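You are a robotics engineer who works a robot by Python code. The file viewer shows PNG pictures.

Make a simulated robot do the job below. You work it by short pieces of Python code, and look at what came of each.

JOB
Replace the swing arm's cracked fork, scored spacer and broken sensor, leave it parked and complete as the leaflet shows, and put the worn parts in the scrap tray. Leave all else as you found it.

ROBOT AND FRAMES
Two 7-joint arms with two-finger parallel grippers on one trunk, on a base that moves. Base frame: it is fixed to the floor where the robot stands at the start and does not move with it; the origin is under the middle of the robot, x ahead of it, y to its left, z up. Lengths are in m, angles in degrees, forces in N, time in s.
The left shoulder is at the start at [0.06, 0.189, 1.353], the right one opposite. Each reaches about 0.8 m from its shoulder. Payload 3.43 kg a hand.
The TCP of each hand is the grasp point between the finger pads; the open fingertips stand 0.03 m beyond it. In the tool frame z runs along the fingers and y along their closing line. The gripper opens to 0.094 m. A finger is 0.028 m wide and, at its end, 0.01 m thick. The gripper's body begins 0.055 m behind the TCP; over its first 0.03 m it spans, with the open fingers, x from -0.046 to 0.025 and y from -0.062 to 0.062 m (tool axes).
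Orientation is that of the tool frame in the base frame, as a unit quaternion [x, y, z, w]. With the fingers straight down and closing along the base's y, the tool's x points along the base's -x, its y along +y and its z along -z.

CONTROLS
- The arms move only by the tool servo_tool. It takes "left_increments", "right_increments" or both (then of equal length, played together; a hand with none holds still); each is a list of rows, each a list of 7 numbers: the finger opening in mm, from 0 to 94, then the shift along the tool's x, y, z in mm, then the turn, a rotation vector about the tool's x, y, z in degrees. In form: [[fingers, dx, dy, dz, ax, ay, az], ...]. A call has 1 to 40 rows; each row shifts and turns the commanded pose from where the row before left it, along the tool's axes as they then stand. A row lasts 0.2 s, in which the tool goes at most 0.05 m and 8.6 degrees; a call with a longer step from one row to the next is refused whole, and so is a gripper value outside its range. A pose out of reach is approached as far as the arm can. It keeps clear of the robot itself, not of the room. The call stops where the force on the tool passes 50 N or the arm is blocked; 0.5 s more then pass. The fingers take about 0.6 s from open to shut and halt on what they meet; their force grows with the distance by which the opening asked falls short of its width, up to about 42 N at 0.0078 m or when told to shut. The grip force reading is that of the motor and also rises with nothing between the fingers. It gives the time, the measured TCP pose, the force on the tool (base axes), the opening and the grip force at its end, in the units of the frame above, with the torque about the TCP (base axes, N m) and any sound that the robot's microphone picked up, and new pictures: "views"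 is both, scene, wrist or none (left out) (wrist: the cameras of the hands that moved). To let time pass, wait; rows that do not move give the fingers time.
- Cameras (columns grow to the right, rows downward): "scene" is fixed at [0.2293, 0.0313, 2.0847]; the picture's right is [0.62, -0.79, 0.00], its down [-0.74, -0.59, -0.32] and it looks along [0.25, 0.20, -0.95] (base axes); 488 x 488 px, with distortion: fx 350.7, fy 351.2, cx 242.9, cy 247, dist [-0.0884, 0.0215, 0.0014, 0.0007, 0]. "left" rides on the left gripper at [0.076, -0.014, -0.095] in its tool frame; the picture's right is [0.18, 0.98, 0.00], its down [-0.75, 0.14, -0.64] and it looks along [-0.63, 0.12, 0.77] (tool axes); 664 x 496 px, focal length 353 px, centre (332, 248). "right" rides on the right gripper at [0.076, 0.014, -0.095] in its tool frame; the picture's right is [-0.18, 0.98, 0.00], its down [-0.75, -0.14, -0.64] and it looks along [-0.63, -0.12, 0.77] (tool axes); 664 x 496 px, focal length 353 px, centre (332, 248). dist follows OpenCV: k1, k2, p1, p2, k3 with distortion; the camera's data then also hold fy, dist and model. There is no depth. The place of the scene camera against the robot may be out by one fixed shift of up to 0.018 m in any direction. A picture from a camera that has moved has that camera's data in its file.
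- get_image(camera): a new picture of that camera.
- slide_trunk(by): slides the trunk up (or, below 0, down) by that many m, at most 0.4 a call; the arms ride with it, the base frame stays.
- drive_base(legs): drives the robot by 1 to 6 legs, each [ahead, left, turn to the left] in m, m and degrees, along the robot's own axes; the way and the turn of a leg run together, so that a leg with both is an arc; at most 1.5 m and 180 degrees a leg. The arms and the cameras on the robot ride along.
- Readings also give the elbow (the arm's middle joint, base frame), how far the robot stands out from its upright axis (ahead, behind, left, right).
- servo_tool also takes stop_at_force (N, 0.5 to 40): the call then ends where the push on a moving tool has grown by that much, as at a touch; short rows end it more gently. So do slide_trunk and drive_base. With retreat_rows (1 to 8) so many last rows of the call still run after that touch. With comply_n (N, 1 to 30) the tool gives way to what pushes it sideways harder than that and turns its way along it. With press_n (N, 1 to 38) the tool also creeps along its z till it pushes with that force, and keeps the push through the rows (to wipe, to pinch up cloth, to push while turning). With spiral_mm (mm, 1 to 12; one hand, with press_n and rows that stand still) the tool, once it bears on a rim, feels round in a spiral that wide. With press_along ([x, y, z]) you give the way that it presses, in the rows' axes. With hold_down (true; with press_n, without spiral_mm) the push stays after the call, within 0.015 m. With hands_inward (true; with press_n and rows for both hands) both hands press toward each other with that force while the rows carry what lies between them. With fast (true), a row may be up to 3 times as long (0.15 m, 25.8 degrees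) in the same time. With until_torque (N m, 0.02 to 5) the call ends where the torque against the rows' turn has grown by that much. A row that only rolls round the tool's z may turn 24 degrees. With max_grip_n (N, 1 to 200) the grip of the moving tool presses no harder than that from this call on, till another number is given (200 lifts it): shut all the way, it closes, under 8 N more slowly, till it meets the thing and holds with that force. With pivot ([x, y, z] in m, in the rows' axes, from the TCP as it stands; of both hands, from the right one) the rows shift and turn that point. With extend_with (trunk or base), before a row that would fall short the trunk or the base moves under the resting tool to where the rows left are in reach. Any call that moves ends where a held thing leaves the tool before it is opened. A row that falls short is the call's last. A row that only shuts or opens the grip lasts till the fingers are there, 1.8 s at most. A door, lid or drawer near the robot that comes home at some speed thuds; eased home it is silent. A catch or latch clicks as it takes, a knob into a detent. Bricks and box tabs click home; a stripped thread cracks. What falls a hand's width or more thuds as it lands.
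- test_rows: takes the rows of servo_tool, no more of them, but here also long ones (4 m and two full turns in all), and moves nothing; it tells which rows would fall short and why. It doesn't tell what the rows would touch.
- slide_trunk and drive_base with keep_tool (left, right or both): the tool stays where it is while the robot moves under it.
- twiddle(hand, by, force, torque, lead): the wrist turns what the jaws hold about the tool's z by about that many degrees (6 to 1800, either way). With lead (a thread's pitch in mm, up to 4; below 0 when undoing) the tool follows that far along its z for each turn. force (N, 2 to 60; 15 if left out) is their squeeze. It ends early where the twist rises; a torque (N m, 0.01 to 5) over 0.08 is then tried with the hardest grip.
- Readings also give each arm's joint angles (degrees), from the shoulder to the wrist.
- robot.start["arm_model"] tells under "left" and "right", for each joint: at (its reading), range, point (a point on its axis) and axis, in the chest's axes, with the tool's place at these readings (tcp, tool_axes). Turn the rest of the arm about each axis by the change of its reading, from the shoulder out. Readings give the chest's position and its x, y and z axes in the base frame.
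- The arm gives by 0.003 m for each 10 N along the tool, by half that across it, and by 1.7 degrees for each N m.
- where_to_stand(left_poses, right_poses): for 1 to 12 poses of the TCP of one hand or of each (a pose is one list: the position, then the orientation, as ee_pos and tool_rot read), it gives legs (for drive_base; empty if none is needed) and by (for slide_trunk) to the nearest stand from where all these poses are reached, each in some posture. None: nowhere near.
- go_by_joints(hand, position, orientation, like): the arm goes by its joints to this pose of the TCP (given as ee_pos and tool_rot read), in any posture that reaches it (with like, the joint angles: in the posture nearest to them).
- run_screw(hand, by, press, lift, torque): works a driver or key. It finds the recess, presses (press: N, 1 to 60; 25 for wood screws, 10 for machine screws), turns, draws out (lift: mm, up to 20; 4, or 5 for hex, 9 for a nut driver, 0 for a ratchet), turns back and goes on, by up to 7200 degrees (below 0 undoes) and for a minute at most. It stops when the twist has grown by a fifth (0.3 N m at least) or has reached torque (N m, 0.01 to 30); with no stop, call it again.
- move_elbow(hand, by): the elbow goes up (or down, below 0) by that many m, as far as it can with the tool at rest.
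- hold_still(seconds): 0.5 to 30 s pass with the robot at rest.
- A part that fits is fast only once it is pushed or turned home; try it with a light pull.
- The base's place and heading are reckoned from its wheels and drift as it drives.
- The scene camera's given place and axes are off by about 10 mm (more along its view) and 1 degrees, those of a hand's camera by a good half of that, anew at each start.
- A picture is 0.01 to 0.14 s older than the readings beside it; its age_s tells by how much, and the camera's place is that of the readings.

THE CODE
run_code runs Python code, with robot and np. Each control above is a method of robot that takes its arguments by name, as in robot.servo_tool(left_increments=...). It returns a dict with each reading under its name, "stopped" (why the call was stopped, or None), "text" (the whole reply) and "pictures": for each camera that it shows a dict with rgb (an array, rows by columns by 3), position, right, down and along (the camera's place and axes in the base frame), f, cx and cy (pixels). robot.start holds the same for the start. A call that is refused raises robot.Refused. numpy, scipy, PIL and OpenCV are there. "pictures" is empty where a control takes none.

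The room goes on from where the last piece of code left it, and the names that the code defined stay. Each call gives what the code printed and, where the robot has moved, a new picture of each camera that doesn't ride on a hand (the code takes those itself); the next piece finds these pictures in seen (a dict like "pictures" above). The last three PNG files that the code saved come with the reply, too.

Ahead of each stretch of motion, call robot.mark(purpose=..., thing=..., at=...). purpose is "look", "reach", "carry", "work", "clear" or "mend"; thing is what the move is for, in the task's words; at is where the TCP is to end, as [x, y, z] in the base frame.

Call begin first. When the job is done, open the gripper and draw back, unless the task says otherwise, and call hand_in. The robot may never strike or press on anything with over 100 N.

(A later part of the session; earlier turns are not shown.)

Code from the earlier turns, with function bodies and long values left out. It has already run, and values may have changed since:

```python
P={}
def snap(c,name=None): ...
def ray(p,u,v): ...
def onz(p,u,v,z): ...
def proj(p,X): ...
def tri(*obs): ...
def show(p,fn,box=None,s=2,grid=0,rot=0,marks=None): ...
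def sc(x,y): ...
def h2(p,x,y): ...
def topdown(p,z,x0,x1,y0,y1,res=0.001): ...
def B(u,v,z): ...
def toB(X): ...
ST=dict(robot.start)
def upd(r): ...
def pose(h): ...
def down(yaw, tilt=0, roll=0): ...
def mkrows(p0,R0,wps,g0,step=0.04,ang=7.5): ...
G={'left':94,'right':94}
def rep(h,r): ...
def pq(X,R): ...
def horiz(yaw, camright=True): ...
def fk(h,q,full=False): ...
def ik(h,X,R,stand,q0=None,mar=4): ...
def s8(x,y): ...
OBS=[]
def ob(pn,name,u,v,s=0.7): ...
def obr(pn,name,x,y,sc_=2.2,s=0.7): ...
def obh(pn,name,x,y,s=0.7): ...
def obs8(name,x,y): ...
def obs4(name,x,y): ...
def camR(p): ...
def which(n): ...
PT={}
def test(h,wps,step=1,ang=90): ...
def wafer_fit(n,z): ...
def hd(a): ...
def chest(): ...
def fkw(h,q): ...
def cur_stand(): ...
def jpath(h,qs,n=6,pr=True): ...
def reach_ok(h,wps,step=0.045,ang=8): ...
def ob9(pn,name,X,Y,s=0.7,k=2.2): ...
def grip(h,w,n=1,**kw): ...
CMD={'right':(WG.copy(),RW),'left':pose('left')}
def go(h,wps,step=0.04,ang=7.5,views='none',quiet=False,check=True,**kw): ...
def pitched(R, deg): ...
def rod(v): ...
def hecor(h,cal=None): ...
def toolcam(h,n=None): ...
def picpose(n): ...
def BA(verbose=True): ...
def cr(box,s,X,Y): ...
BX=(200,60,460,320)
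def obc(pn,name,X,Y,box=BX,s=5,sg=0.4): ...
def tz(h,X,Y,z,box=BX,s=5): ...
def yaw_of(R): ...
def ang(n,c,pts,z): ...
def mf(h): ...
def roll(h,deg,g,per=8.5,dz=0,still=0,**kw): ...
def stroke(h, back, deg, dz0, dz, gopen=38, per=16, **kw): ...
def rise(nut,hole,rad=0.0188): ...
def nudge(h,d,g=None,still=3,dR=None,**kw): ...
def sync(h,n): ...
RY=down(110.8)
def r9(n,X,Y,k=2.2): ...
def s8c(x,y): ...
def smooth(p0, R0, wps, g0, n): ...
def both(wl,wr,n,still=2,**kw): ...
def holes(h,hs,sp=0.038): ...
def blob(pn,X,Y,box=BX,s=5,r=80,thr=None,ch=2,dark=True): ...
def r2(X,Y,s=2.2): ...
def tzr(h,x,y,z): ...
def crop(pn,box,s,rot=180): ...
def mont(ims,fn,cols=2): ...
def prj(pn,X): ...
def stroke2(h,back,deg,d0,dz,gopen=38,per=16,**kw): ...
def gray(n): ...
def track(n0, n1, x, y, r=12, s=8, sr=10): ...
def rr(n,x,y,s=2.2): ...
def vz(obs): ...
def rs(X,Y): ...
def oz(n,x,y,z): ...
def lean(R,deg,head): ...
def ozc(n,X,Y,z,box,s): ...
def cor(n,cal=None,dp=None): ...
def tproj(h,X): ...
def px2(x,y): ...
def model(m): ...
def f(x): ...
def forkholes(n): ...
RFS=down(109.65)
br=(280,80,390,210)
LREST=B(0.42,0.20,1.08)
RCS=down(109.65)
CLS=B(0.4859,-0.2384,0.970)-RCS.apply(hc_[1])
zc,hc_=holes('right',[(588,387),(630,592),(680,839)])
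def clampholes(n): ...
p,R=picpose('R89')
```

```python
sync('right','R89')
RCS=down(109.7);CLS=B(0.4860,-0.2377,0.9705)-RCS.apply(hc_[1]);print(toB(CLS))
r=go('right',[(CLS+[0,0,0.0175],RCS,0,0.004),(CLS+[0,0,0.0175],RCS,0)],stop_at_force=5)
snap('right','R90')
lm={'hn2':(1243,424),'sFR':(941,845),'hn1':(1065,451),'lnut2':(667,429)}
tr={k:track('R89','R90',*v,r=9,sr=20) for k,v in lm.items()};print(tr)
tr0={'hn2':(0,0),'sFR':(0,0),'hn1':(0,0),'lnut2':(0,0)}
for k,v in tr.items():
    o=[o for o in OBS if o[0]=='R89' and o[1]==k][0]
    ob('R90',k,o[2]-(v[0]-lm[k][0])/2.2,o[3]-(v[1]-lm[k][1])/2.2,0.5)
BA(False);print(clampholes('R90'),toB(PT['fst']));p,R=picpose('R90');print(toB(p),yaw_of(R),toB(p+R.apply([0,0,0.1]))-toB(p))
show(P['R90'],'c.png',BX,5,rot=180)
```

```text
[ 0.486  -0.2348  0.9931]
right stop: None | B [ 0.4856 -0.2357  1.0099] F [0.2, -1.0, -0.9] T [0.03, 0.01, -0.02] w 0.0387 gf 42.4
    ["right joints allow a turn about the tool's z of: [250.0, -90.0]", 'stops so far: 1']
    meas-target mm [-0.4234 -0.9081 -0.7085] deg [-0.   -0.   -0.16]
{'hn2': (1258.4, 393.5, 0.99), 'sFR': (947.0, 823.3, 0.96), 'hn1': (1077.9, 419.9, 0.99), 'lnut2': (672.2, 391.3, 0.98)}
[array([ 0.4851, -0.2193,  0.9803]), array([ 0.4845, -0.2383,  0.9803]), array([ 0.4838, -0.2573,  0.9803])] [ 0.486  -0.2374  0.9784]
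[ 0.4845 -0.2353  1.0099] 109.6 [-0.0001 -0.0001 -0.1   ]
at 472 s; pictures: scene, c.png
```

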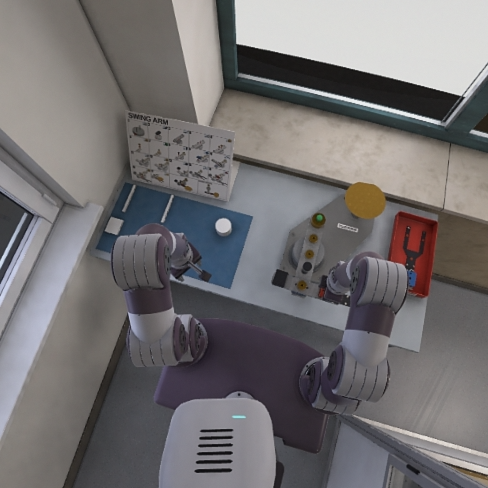

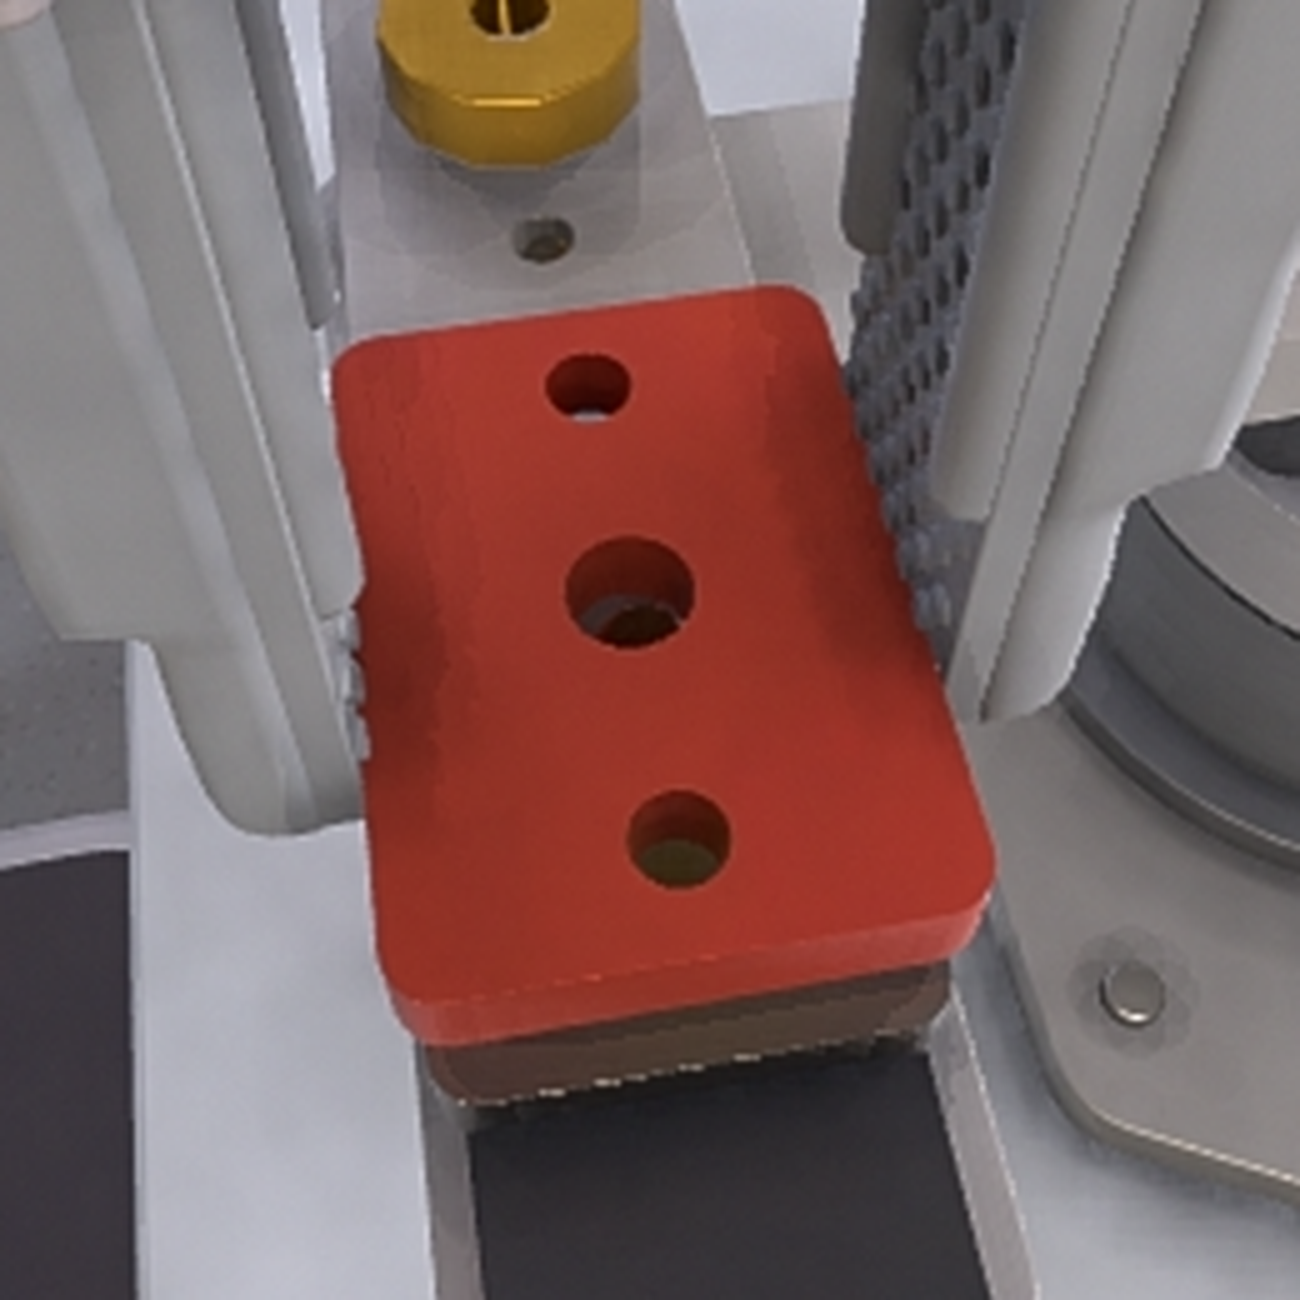

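```python
p,R=picpose('R90');CMD['right']=(p,R)
q=p+B(0.0013,0.0006,0)
r=go('right',[(q+[0,0,-0.0007],R,0,0.002),(q+[0,0,-0.001],R,0,0.001),(q+[0,0,-0.0185],R,0,0.0025)],stop_at_force=7)
snap('right','R91');mont([crop(n,(250,100,410,290),5) for n in ['R34','R91']],'m2.png')
```

```text
right stop: None | B [ 0.4849 -0.2353  0.9935] F [0.2, -0.3, 5.2] T [0.13, 0.02, 0.03] w 0.0387 gf 41.8
    ["right joints allow a turn about the tool's z of: [250.0, -250.0]", 'stops so far: 1']
    meas-target mm [-0.9017 -0.5783  2.1224] deg [ 0.08 -0.17 -0.09]
at 474 s; pictures: scene, m2.png
```

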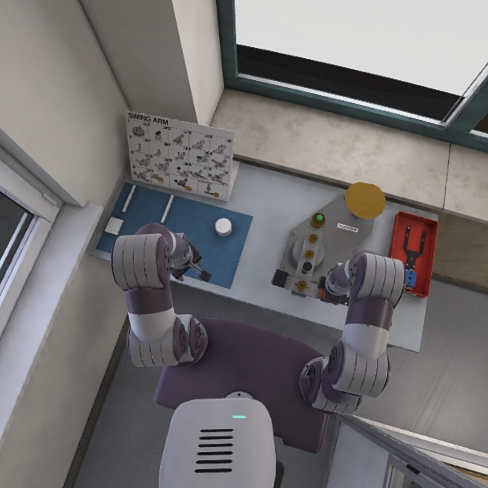

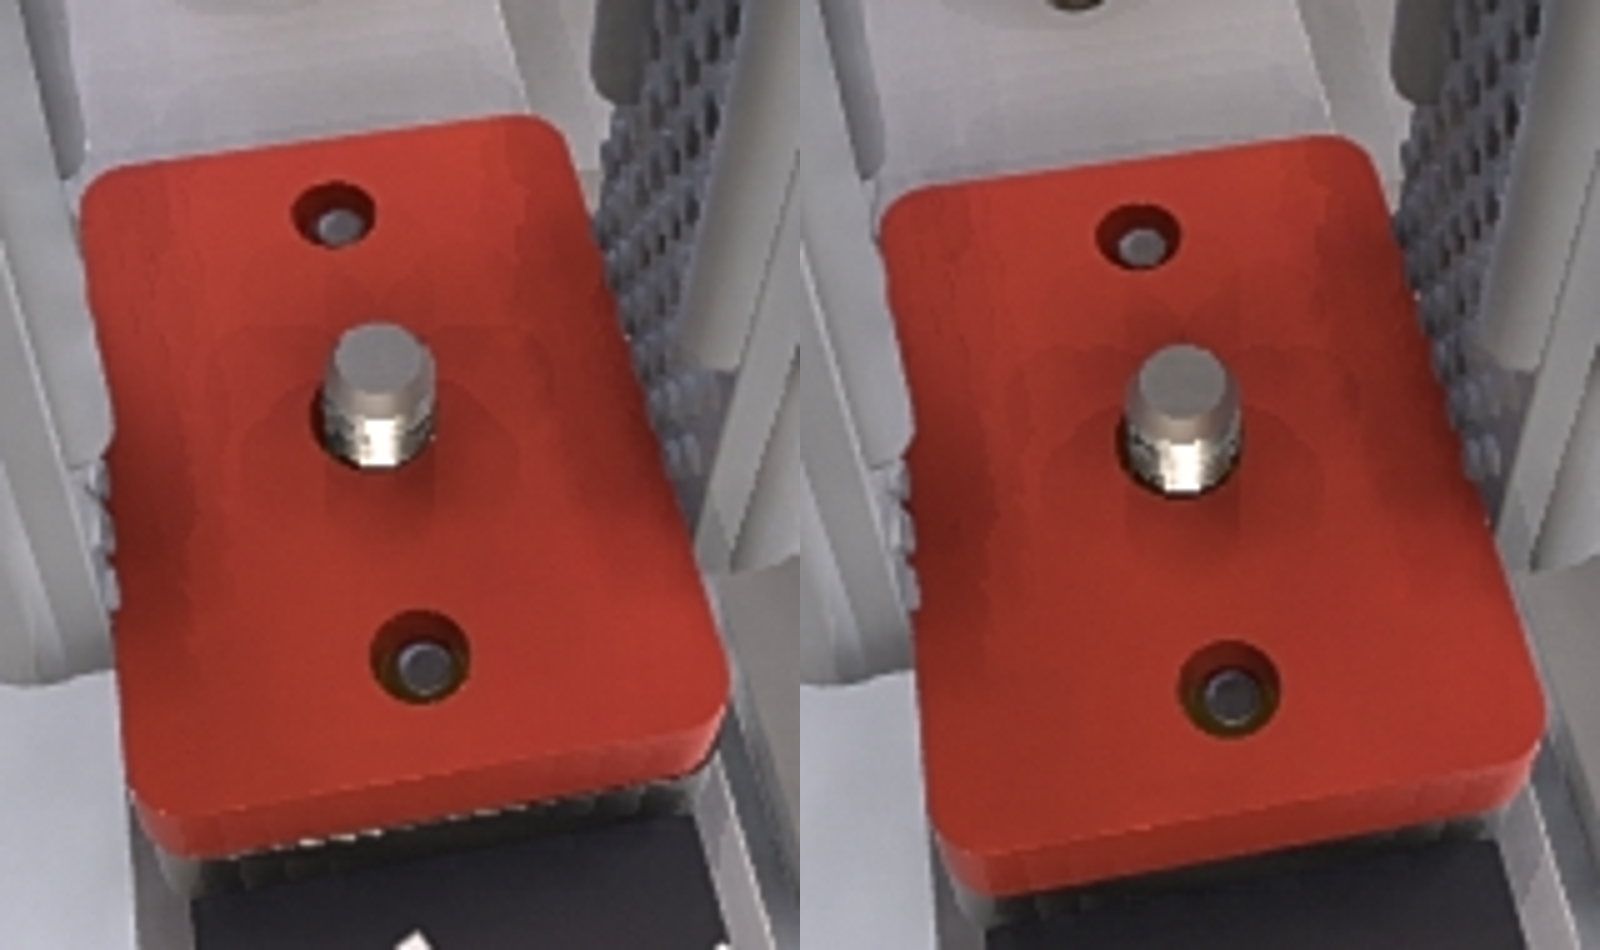

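```python
robot.mark(purpose='clear',thing='red clamp plate',at=list(map(float,CLS+[0,0,0.035])))
grip('right',48)
r=go('right',[(CMD['right'][0]+[0,0,0.036],None,48,0.018)])
snap('right','R92')
NFG=B(0.6137,-0.3262,0.8345);RNF=down(140.8)
robot.mark(purpose='reach',thing='fork nut',at=list(map(float,NFG)))
r=both(None,[(B(0.575,-0.295,1.03),down(122),46),(B(0.612,-0.324,0.96),down(135),44),(NFG+[0,0,0.04],RNF,44)],12,still=3)
snap('right','R93')
show(P['R92'],'a.png',(0,0,664,496),2.2,rot=180);show(P['R93'],'b.png',BX,5,rot=180)
```

```text
right stop: None | B [ 0.4854 -0.2351  0.9927] F [0.8, 0.1, -0.4] T [-0.01, -0.01, 0.0] w 0.0476 gf 0.1
    ["right joints allow a turn about the tool's z of: [250.0, -250.0]", 'stops so far: 1']
right stop: None | B [ 0.4875 -0.2348  1.0283] F [0.3, 0.5, 0.8] T [0.01, -0.04, 0.01] w 0.0476 gf 0.0
    ["right joints allow a turn about the tool's z of: [250.0, -90.0]", 'stops so far: 1']
    meas-target mm [ 1.6609 -0.0955  0.9224] deg [-0.01 -0.1  -0.25]
right stop: None | B [ 0.6165 -0.3304  0.8765] F [-0.1, -0.2, -0.2] T [0.0, -0.01, 0.01] w 0.0438 gf 0.0
    ["right joints allow a turn about the tool's z of: [300.0, -40.0]", 'stops so far: 1']
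    meas-target mm [ 2.7981 -4.174   2.    ] deg [ 0.03 -0.25 -0.06] [11.0, 54.3, 34.9, 72.1, -0.4, 18.5, -129.9]
at 479 s; pictures: scene, a.png, b.png
```

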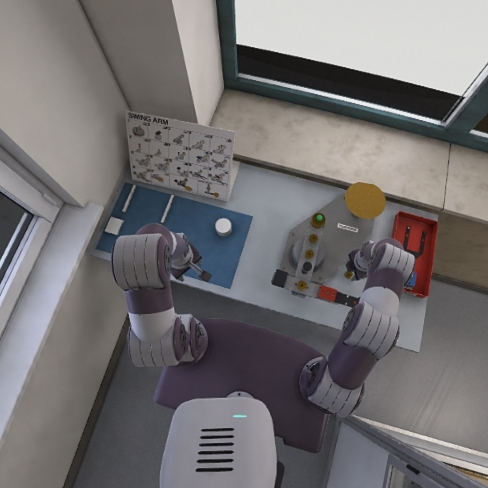

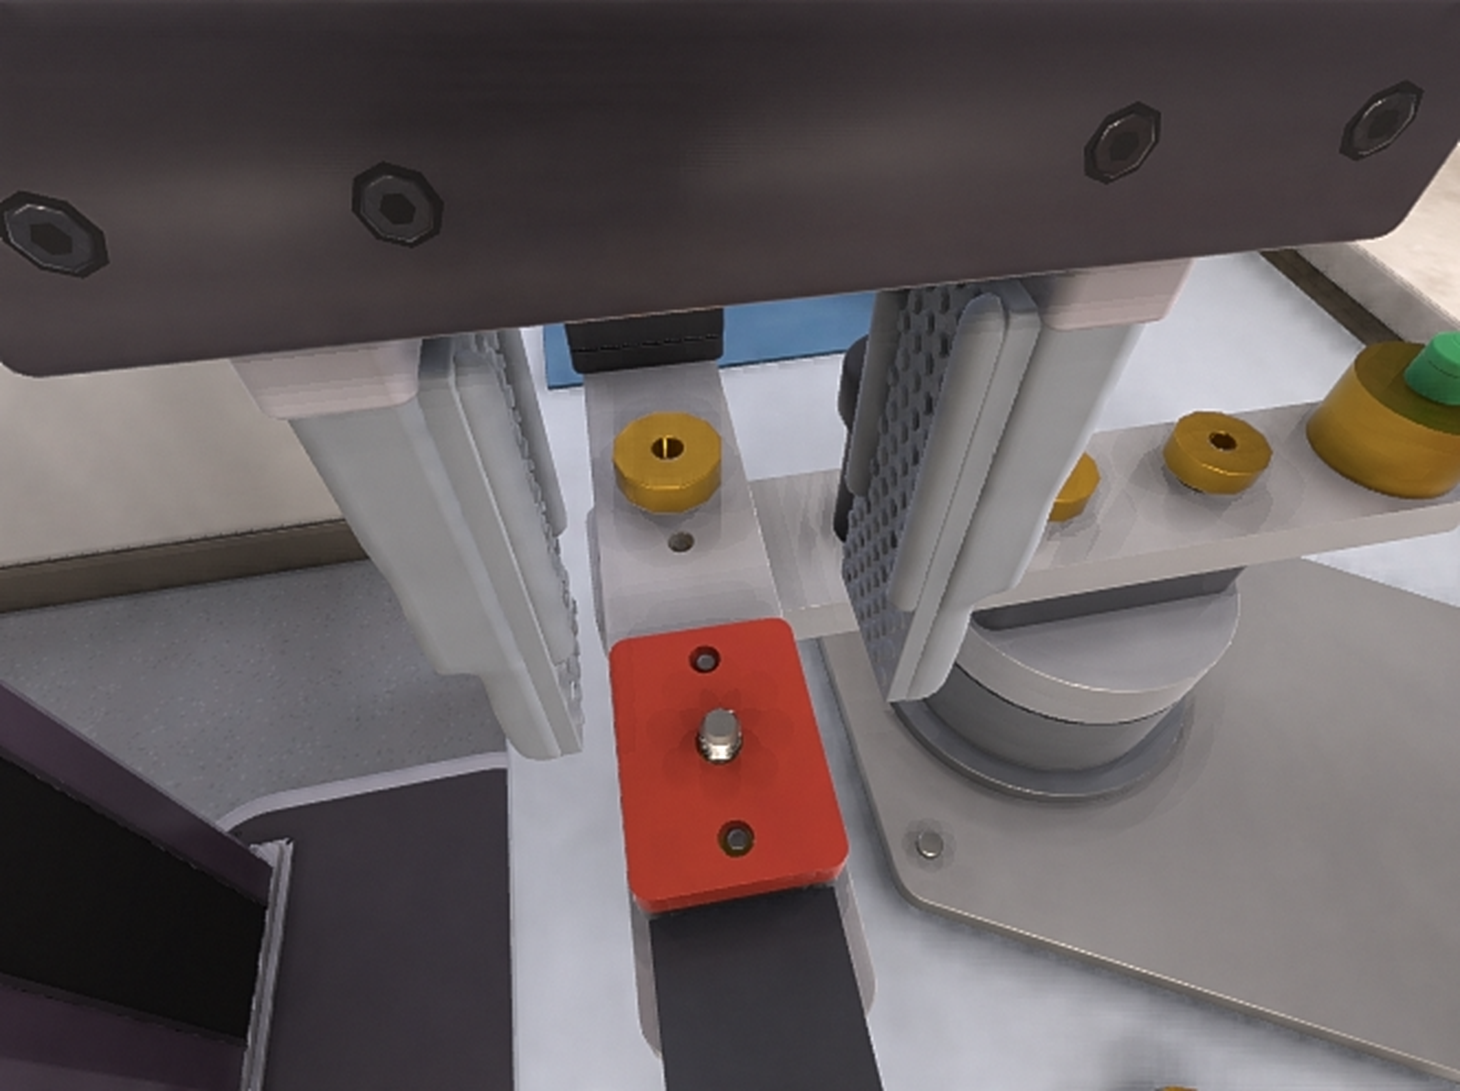

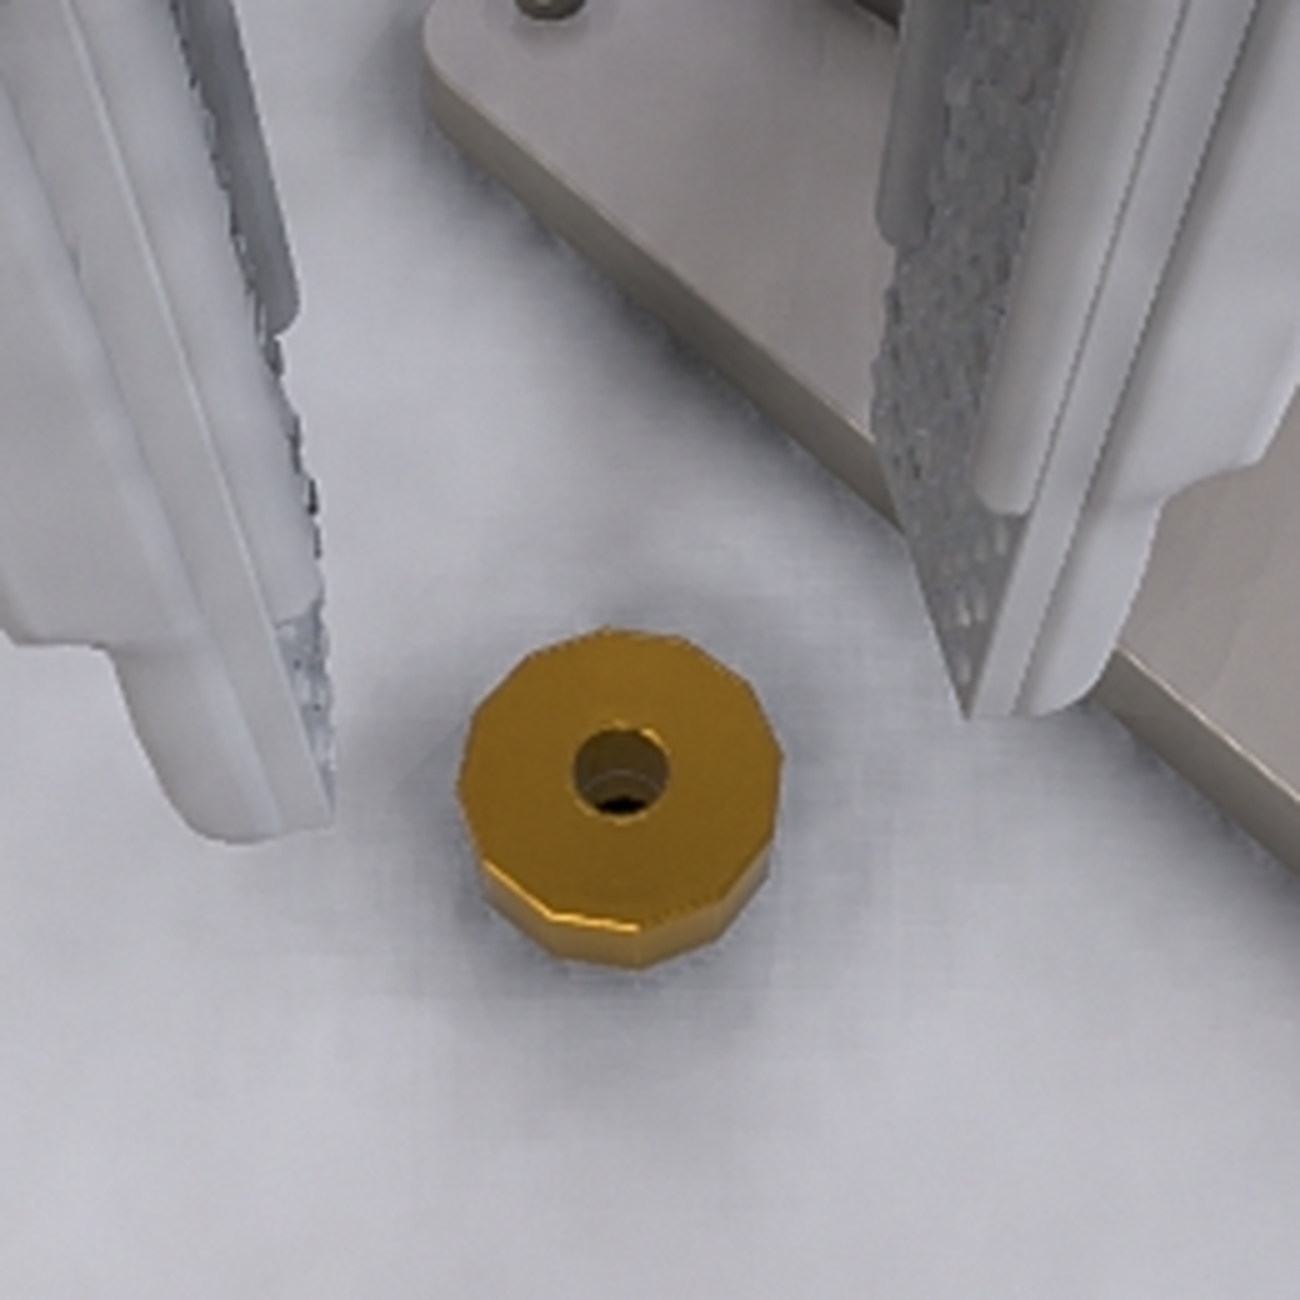

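```python
obr('R92','fst',720,723);obr('R92','fd1t',705,662);obr('R92','fd2t',736,840);obr('R92','lnut2',667,448);obr('R92','hn2',1222,440);obr('R92','sFR',930,843)
obc('R93','n1',621,771)
BA(False)
c=onz(cor('R93'),*cr(BX,5,621,771),0.8158);print(toB(c),toB(PT['fst']))
an=[]
for X,Y in [(608,627),(685,637),(748,683),(783,755),(458,790),(475,712),(638,930),(553,917),(722,900)]:
    q=onz(cor('R93'),*cr(BX,5,X,Y),0.8158)-c;an.append(np.degrees(np.arctan2(q[1],q[0]))%30)
print(np.round(an,1))
a=np.degrees(np.angle(np.mean(np.exp(1j*np.radians(an)*12))))/12
yw=(a+15)%30;yw=yw+30*round((140.8-yw)/30);print(yw)
sync('right','R93')
RNF=down(yw);NFG=c+[0,0,0.0185]
r=go('right',[(NFG+[0,0,0.018],RNF,42,0.012),(NFG,RNF,40,0.007)],stop_at_force=6)
snap('right','R94');show(P['R94'],'b.png',BX,5,rot=180)
```

```text
[ 0.6139 -0.3261  0.8158] [ 0.4859 -0.2375  0.9783]
[16.  17.3 17.8 17.  18.  17.4 16.9 17.9 17.1]
152.2606153785364
right stop: None | B [ 0.6155 -0.3271  0.8318] F [0.3, -0.7, 0.4] T [-0.02, 0.03, 0.01] w 0.0397 gf 0.1
    ["right joints allow a turn about the tool's z of: [310.0, -30.0]", 'stops so far: 1']
    meas-target mm [ 1.6073 -0.9818 -2.5   ] deg [ 0.22 -0.05 -0.14]
at 481 s; pictures: scene, b.png
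```

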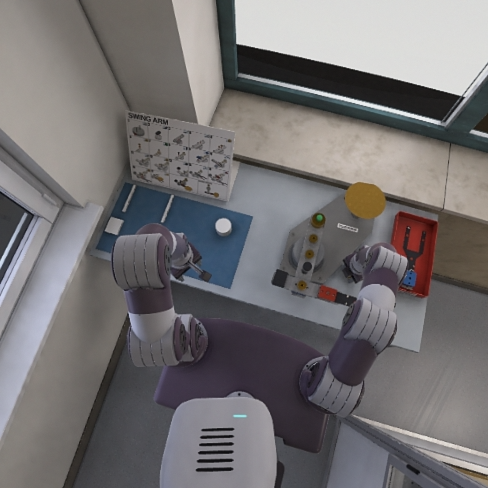

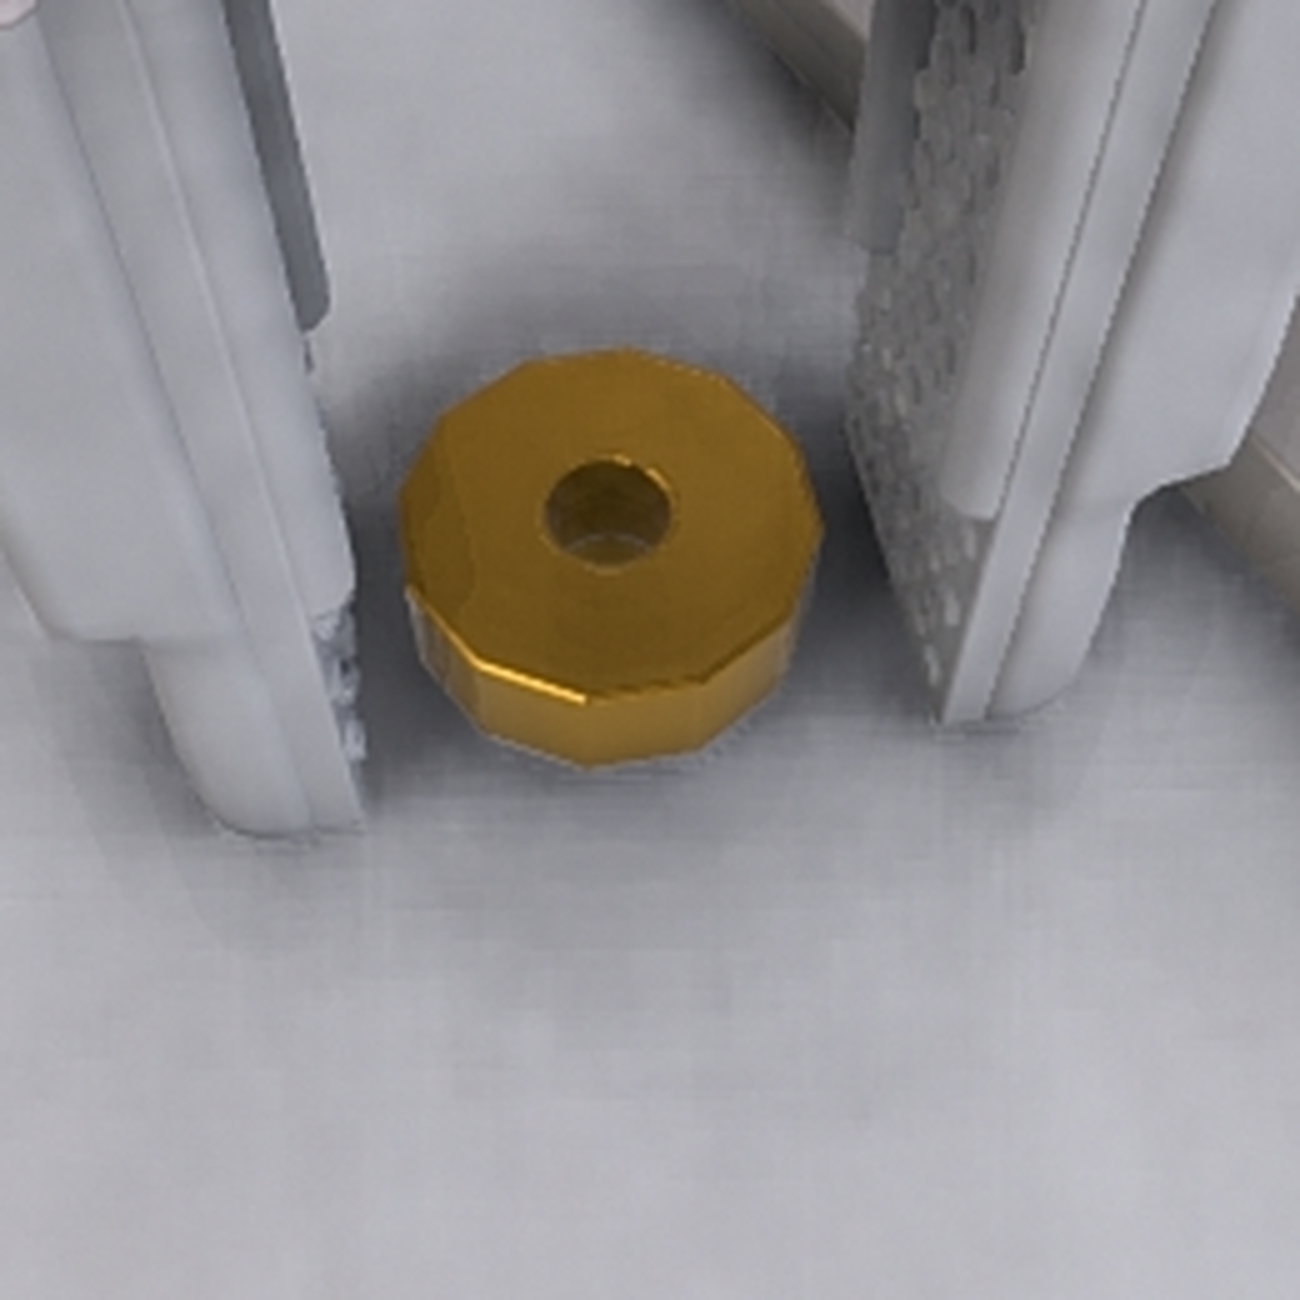

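```python
for z in [0.016,0.017,0.018,0.019]:
    a=tz('right',399,497,z);b=tz('right',824,528,z);c1=tz('right',627,349,z);c2=tz('right',587,702,z)
    print(z,tz('right',610,513,z).round(2),np.linalg.norm(a-b).round(2),np.linalg.norm(c1-c2).round(2))
```

```text
0.016 [ 0.35  0.81 16.  ] 29.81 29.54
0.017 [-0.31  0.72 17.  ] 30.1 29.83
0.018 [-0.98  0.62 18.  ] 30.39 30.11
0.019 [-1.65  0.53 19.  ] 30.68 30.4
at 481 s; pictures: none, as the robot has not moved
```

```python
r=upd(robot.servo_tool(right_increments=[[35,0,0.7,-1.5,0,0,0],[0,0,0,0,0,0,0]]));G['right']=0;rep('right',r)
CMD['right']=(NFG+[0,0,-0.0005],RNF)
RN1=down(178);NF=B(0.4859,-0.2376,1.0035)
robot.mark(purpose='carry',thing='fork nut',at=list(map(float,NF)))
r=both(None,[(NFG+[0,0,0.10],down(156),0),(B(0.59,-0.31,1.025),down(163),0),(NF+B(0.012,-0.008,0.036),down(176),0),(NF+[0,0,0.016],RN1,0)],14,still=3)
snap('right','R95');show(P['R95'],'a.png',(0,0,664,496),2.2,rot=180);show(P['R95'],'b.png',BX,5,rot=180)
```

```text
right stop: None | B [ 0.6141 -0.3275  0.8328] F [-0.8, 0.1, -0.3] T [0.0, -0.05, -0.02] w 0.0272 gf 41.5
    ["right joints allow a turn about the tool's z of: [310.0, -30.0]", 'stops so far: 1']
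right stop: None | B [ 0.4857 -0.2403  1.0189] F [-0.1, -0.8, -1.3] T [0.0, 0.01, -0.01] w 0.0272 gf 41.8
    ["right joints allow a turn about the tool's z of: [320.0, -20.0]", 'stops so far: 1']
    meas-target mm [-0.1894 -2.6592 -0.6   ] deg [ 0.11 -0.23 -0.29] [-2.1, 11.6, 44.3, 112.6, 0.1, 11.3, -154.2]
at 485 s; pictures: scene, a.png, b.png
```

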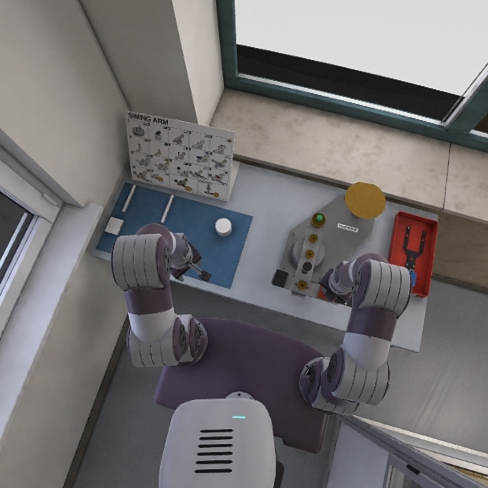

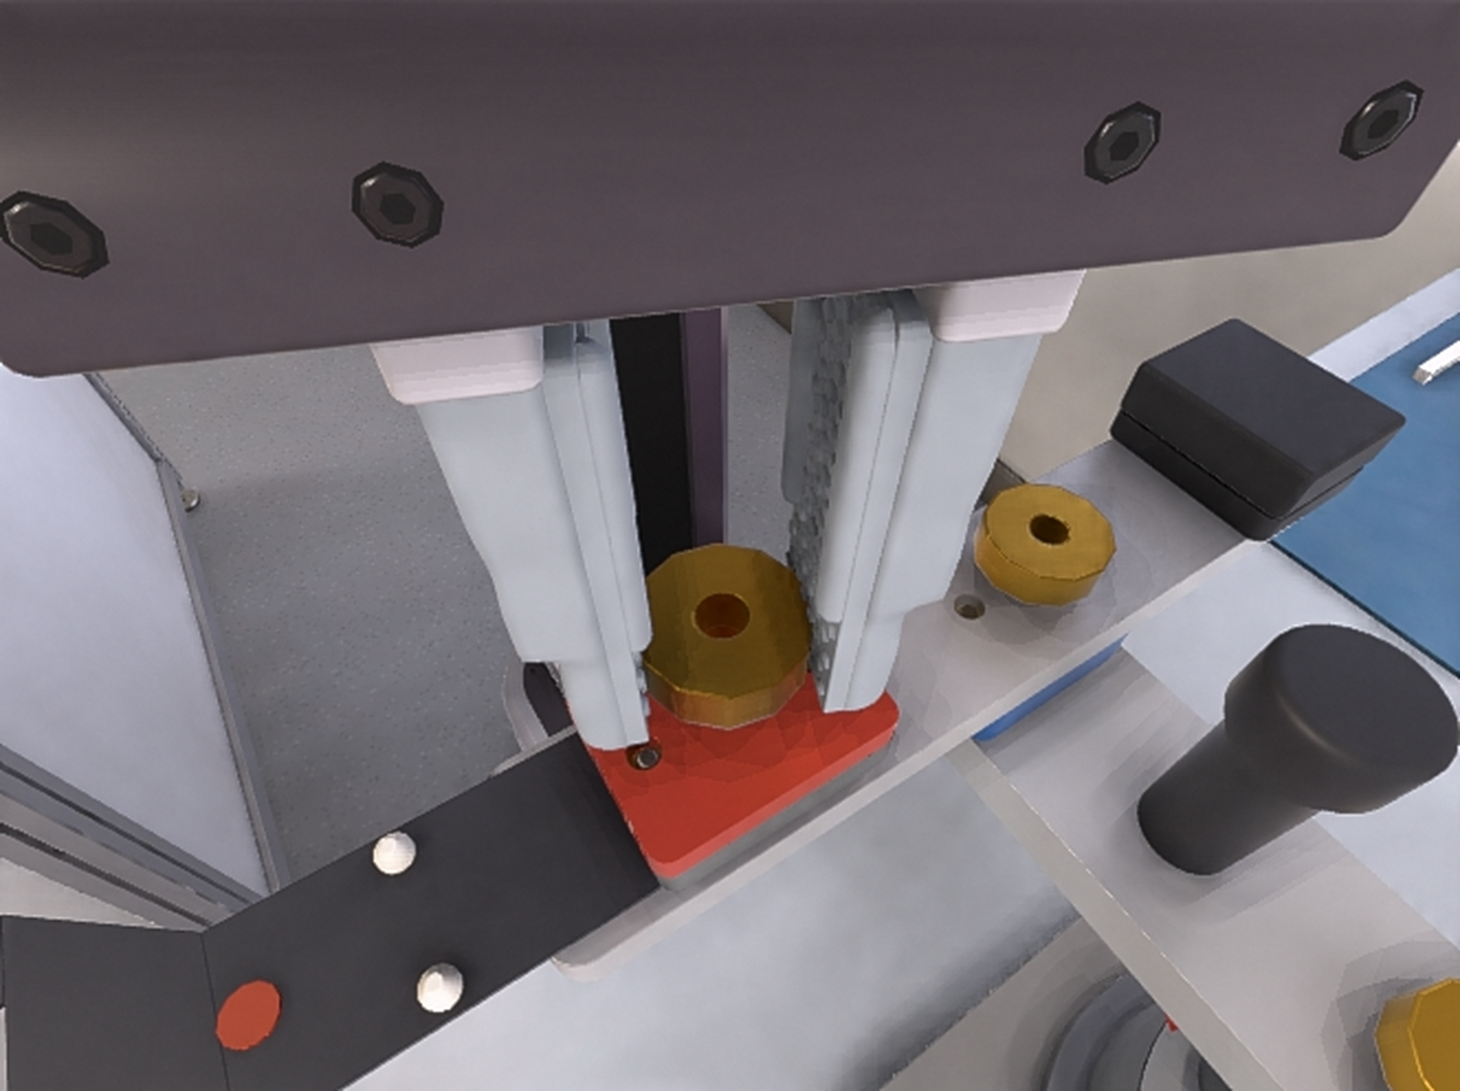

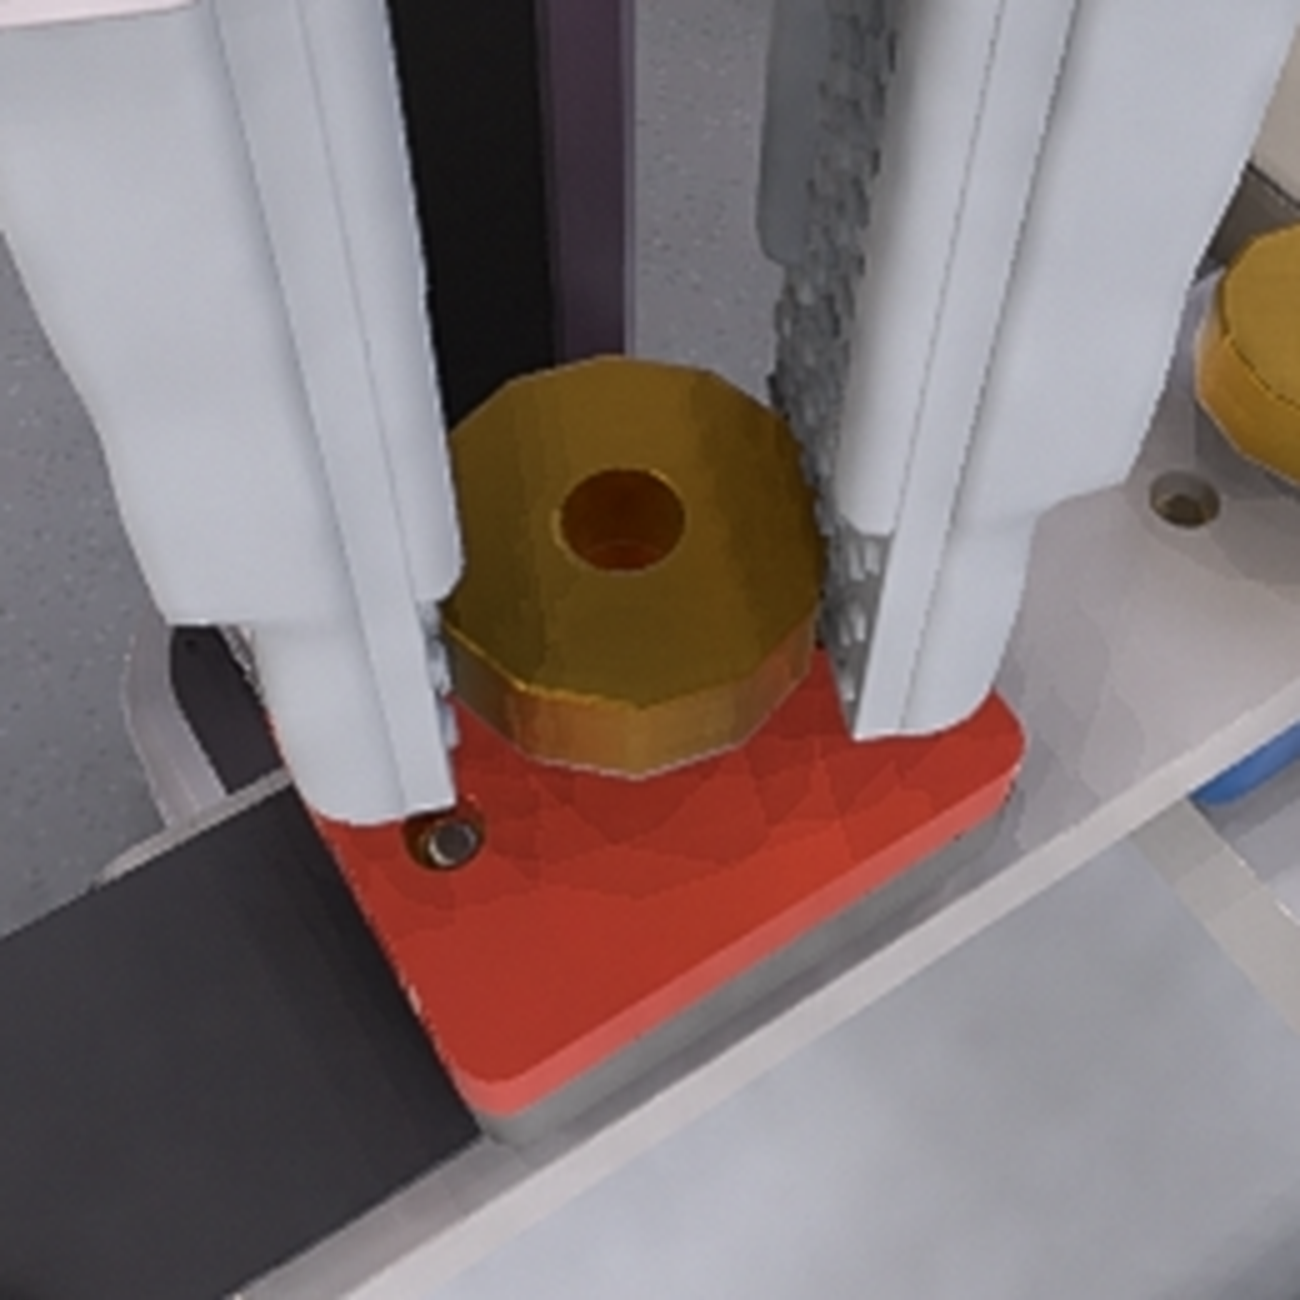

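```python
obc('R95','fd2t',453,842);obr('R95','lnut2',1049,529);obc('R95','ld2',1183,510,sg=0.8)
BA()
p,R=picpose('R95');print(toB(p),yaw_of(R),toB(p+R.apply([0,0,0.1]))-toB(p))
for z in (0.017,0.018,0.019):
    a=tz('right',622,519,z)/1000;print(a,np.linalg.norm(tz('right',607,354,z)-tz('right',637,708,z)),toB(p+R.apply(a+[0,0,0.015])))
print(toB(PT['fst']),toB(PT['fd2t']))
```

```text
cost 148.7 1298 bad [('L5', 'fh2', array([1.5, 0. ])), ('R5', 'sBB', array([-0.5,  1.7])), ('R78', 'fd1t', array([0.2, 1.6]))]
left [ 0.145   0.144  -1.1862] [0.6095 0.0736 0.0006]
right [-2.0529  0.6047 11.3452] [ 0.9385  0.4635 -0.4073]
scene [-9.3604  3.8278 -9.1161] [-0.6115 -0.6909  0.9151]
odo3 [-0.0009 -0.0009  0.003 ]
[ 0.4849 -0.2398  1.0195] 177.7 [ 0.0004  0.0001 -0.1   ]
[ 0.0002 -0.      0.017 ] 29.775676866056543 [ 0.4853 -0.2398  0.9875]
[-0.0004 -0.0001  0.018 ] 30.062841297687275 [ 0.4848 -0.2394  0.9865]
[-0.0011 -0.0002  0.019 ] 30.35000572931802 [ 0.4842 -0.2391  0.9855]
[ 0.4859 -0.2375  0.9783] [ 0.4853 -0.2567  0.9693]
at 485 s; pictures: none, as the robot has not moved
```

```python
sync('right','R95')
NF=B(0.4859,-0.2377,1.003)
r=go('right',[(NF+[0,0,0.011],RN1,0,0.003),(NF+[0,0,0.0105],RN1,0,0.0005),(NF+[0,0,0.0025],RN1,0,0.002)],stop_at_force=4)
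snap('right','R96');show(P['R96'],'b.png',BX,5,rot=180)
```

```text
right stop: stopped in row 7 (right hand): the force on the tool changed by as much as was asked; the commanded pose now lies on the row's line, as far along as the tool got | B [ 0.4874 -0.2378  1.0071] F [0.3, 0.0, -1.2] T [0.04, 0.0, 0.03] w 0.0272 gf 42.2
    ["right joints allow a turn about the tool's z of: [320.0, -20.0]", 'stops so far: 1', "stopped in row 7 (right hand): the force on the tool changed by as much as was asked; the commanded pose now lies on the row's line, as far along as the tool got"]
    meas-target mm [ 1.5375 -0.1266  1.6   ] deg [ 0.11 -0.    0.28]
at 487 s; pictures: scene, b.png
```

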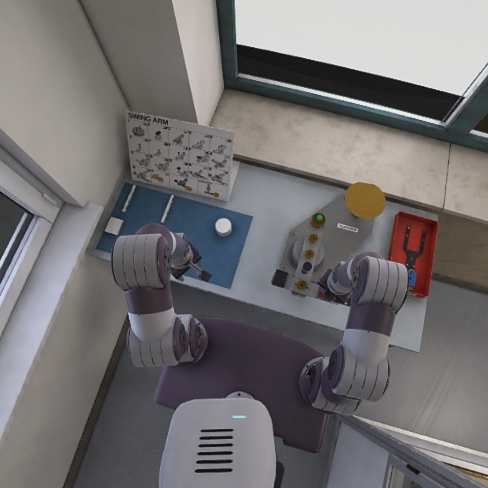

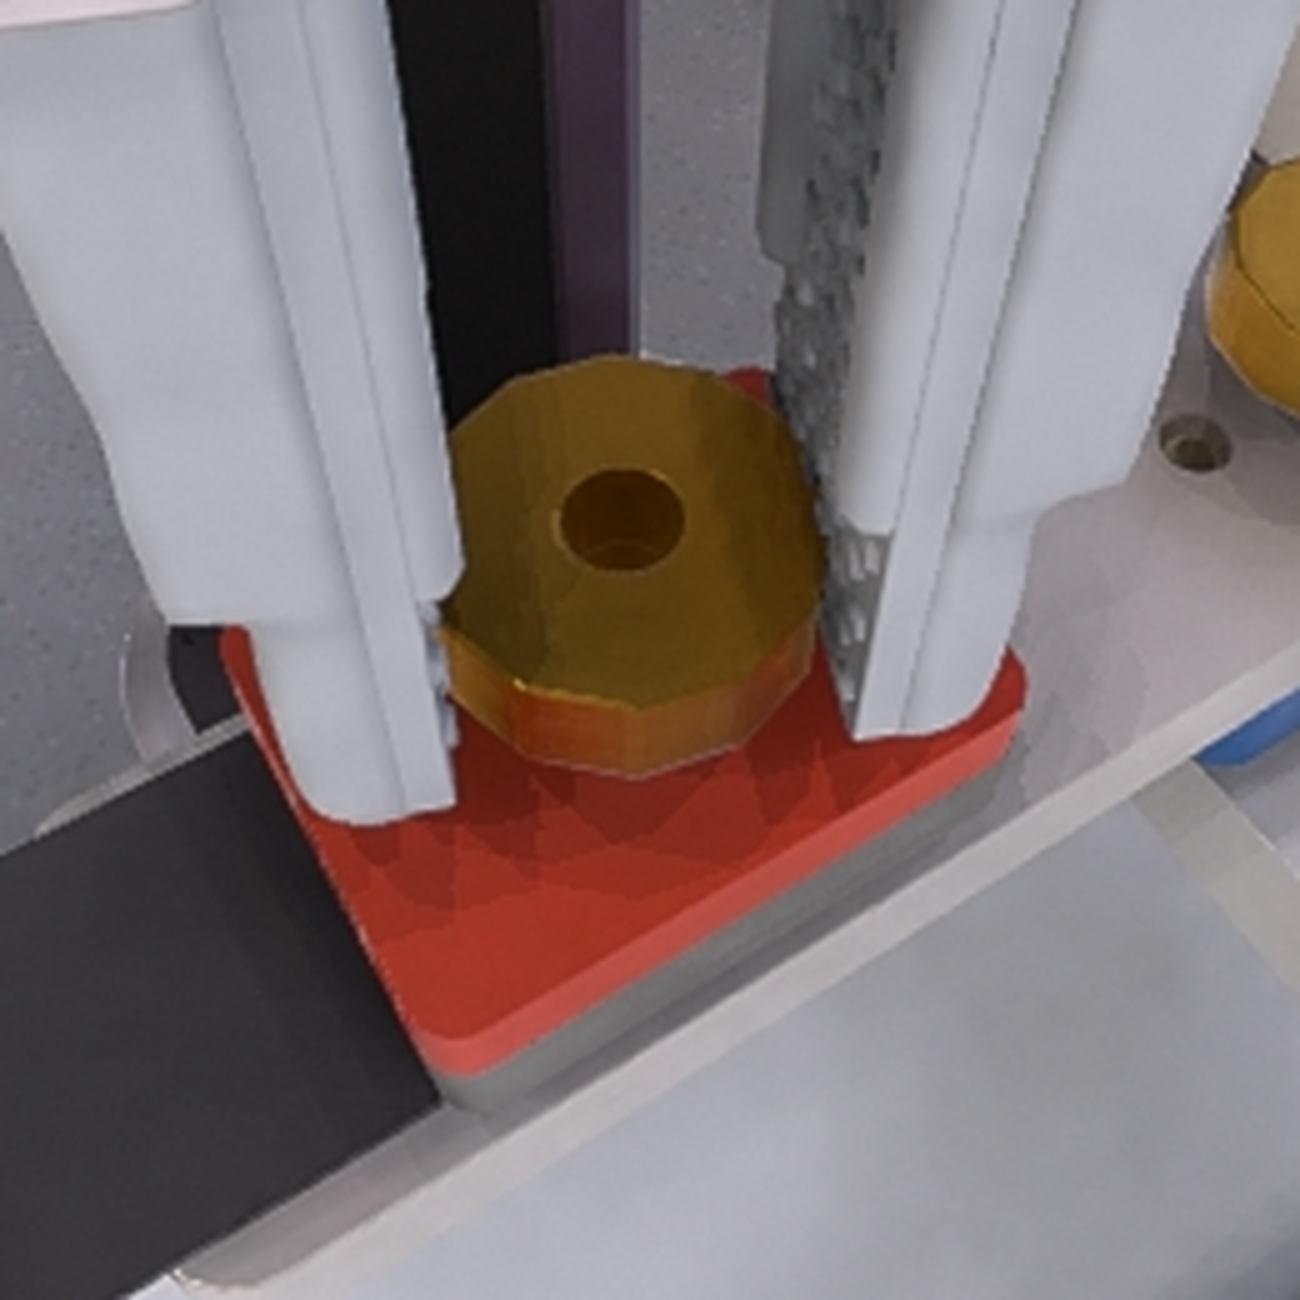

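```python
robot.mark(purpose='work',thing='fork nut',at=list(map(float,NF)))
rows=[[0.,0,0,0.9,0,0,0]]+[[0.,0,0,1.05/19,0,0,300/19]]*19+[[0.,0,0,0,0,0,0]]*3
r=upd(robot.servo_tool(right_increments=rows,until_torque=0.25));rep('right',r);print(r.get('right_mean force'),ST['right_joint angles'])
CMD['right']=(NF+[0,0,0.002],pose('right')[1])
snap('right','R97')
if not r['stopped']:
    r=stroke2('right',-300,300,np.array([0,0,0.0012]),1.05,until_torque=0.3)
snap('right','R98')
mont([crop(n,(130,60,530,330),2) for n in ['R97','R98']],'m2.png')
```

```text
right stop: None | B [ 0.487  -0.2369  1.0067] F [0.8, -3.0, 1.9] T [-0.04, -0.01, -0.01] w 0.0272 gf 41.9
    ["right joints allow a turn about the tool's z of: [20.0, -320.0]", 'stops so far: 1']
[1.54, -2.47, 2.14] [-2.6, 14.2, 44.7, 111.5, 0.6, 9.5, 145.2]
right stop: None | B [ 0.4857 -0.237   1.0085] F [-1.5, -2.3, -0.1] T [-0.06, 0.03, 0.02] w 0.0284 gf 42.1
    ["right joints allow a turn about the tool's z of: [320.0, -20.0]", 'stops so far: 1']
right stop: None | B [ 0.4856 -0.2382  1.0069] F [-3.1, -3.6, 5.2] T [0.01, 0.05, 0.04] w 0.0284 gf 41.8
    ["right joints allow a turn about the tool's z of: [20.0, -320.0]", 'stops so far: 1']
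    yaw now -122.2 [-2.8, 14.8, 43.2, 112.3, -0.4, 9.9, 146.8] [-2.28, -2.47, 5.32]
at 500 s; pictures: scene, m2.png
```

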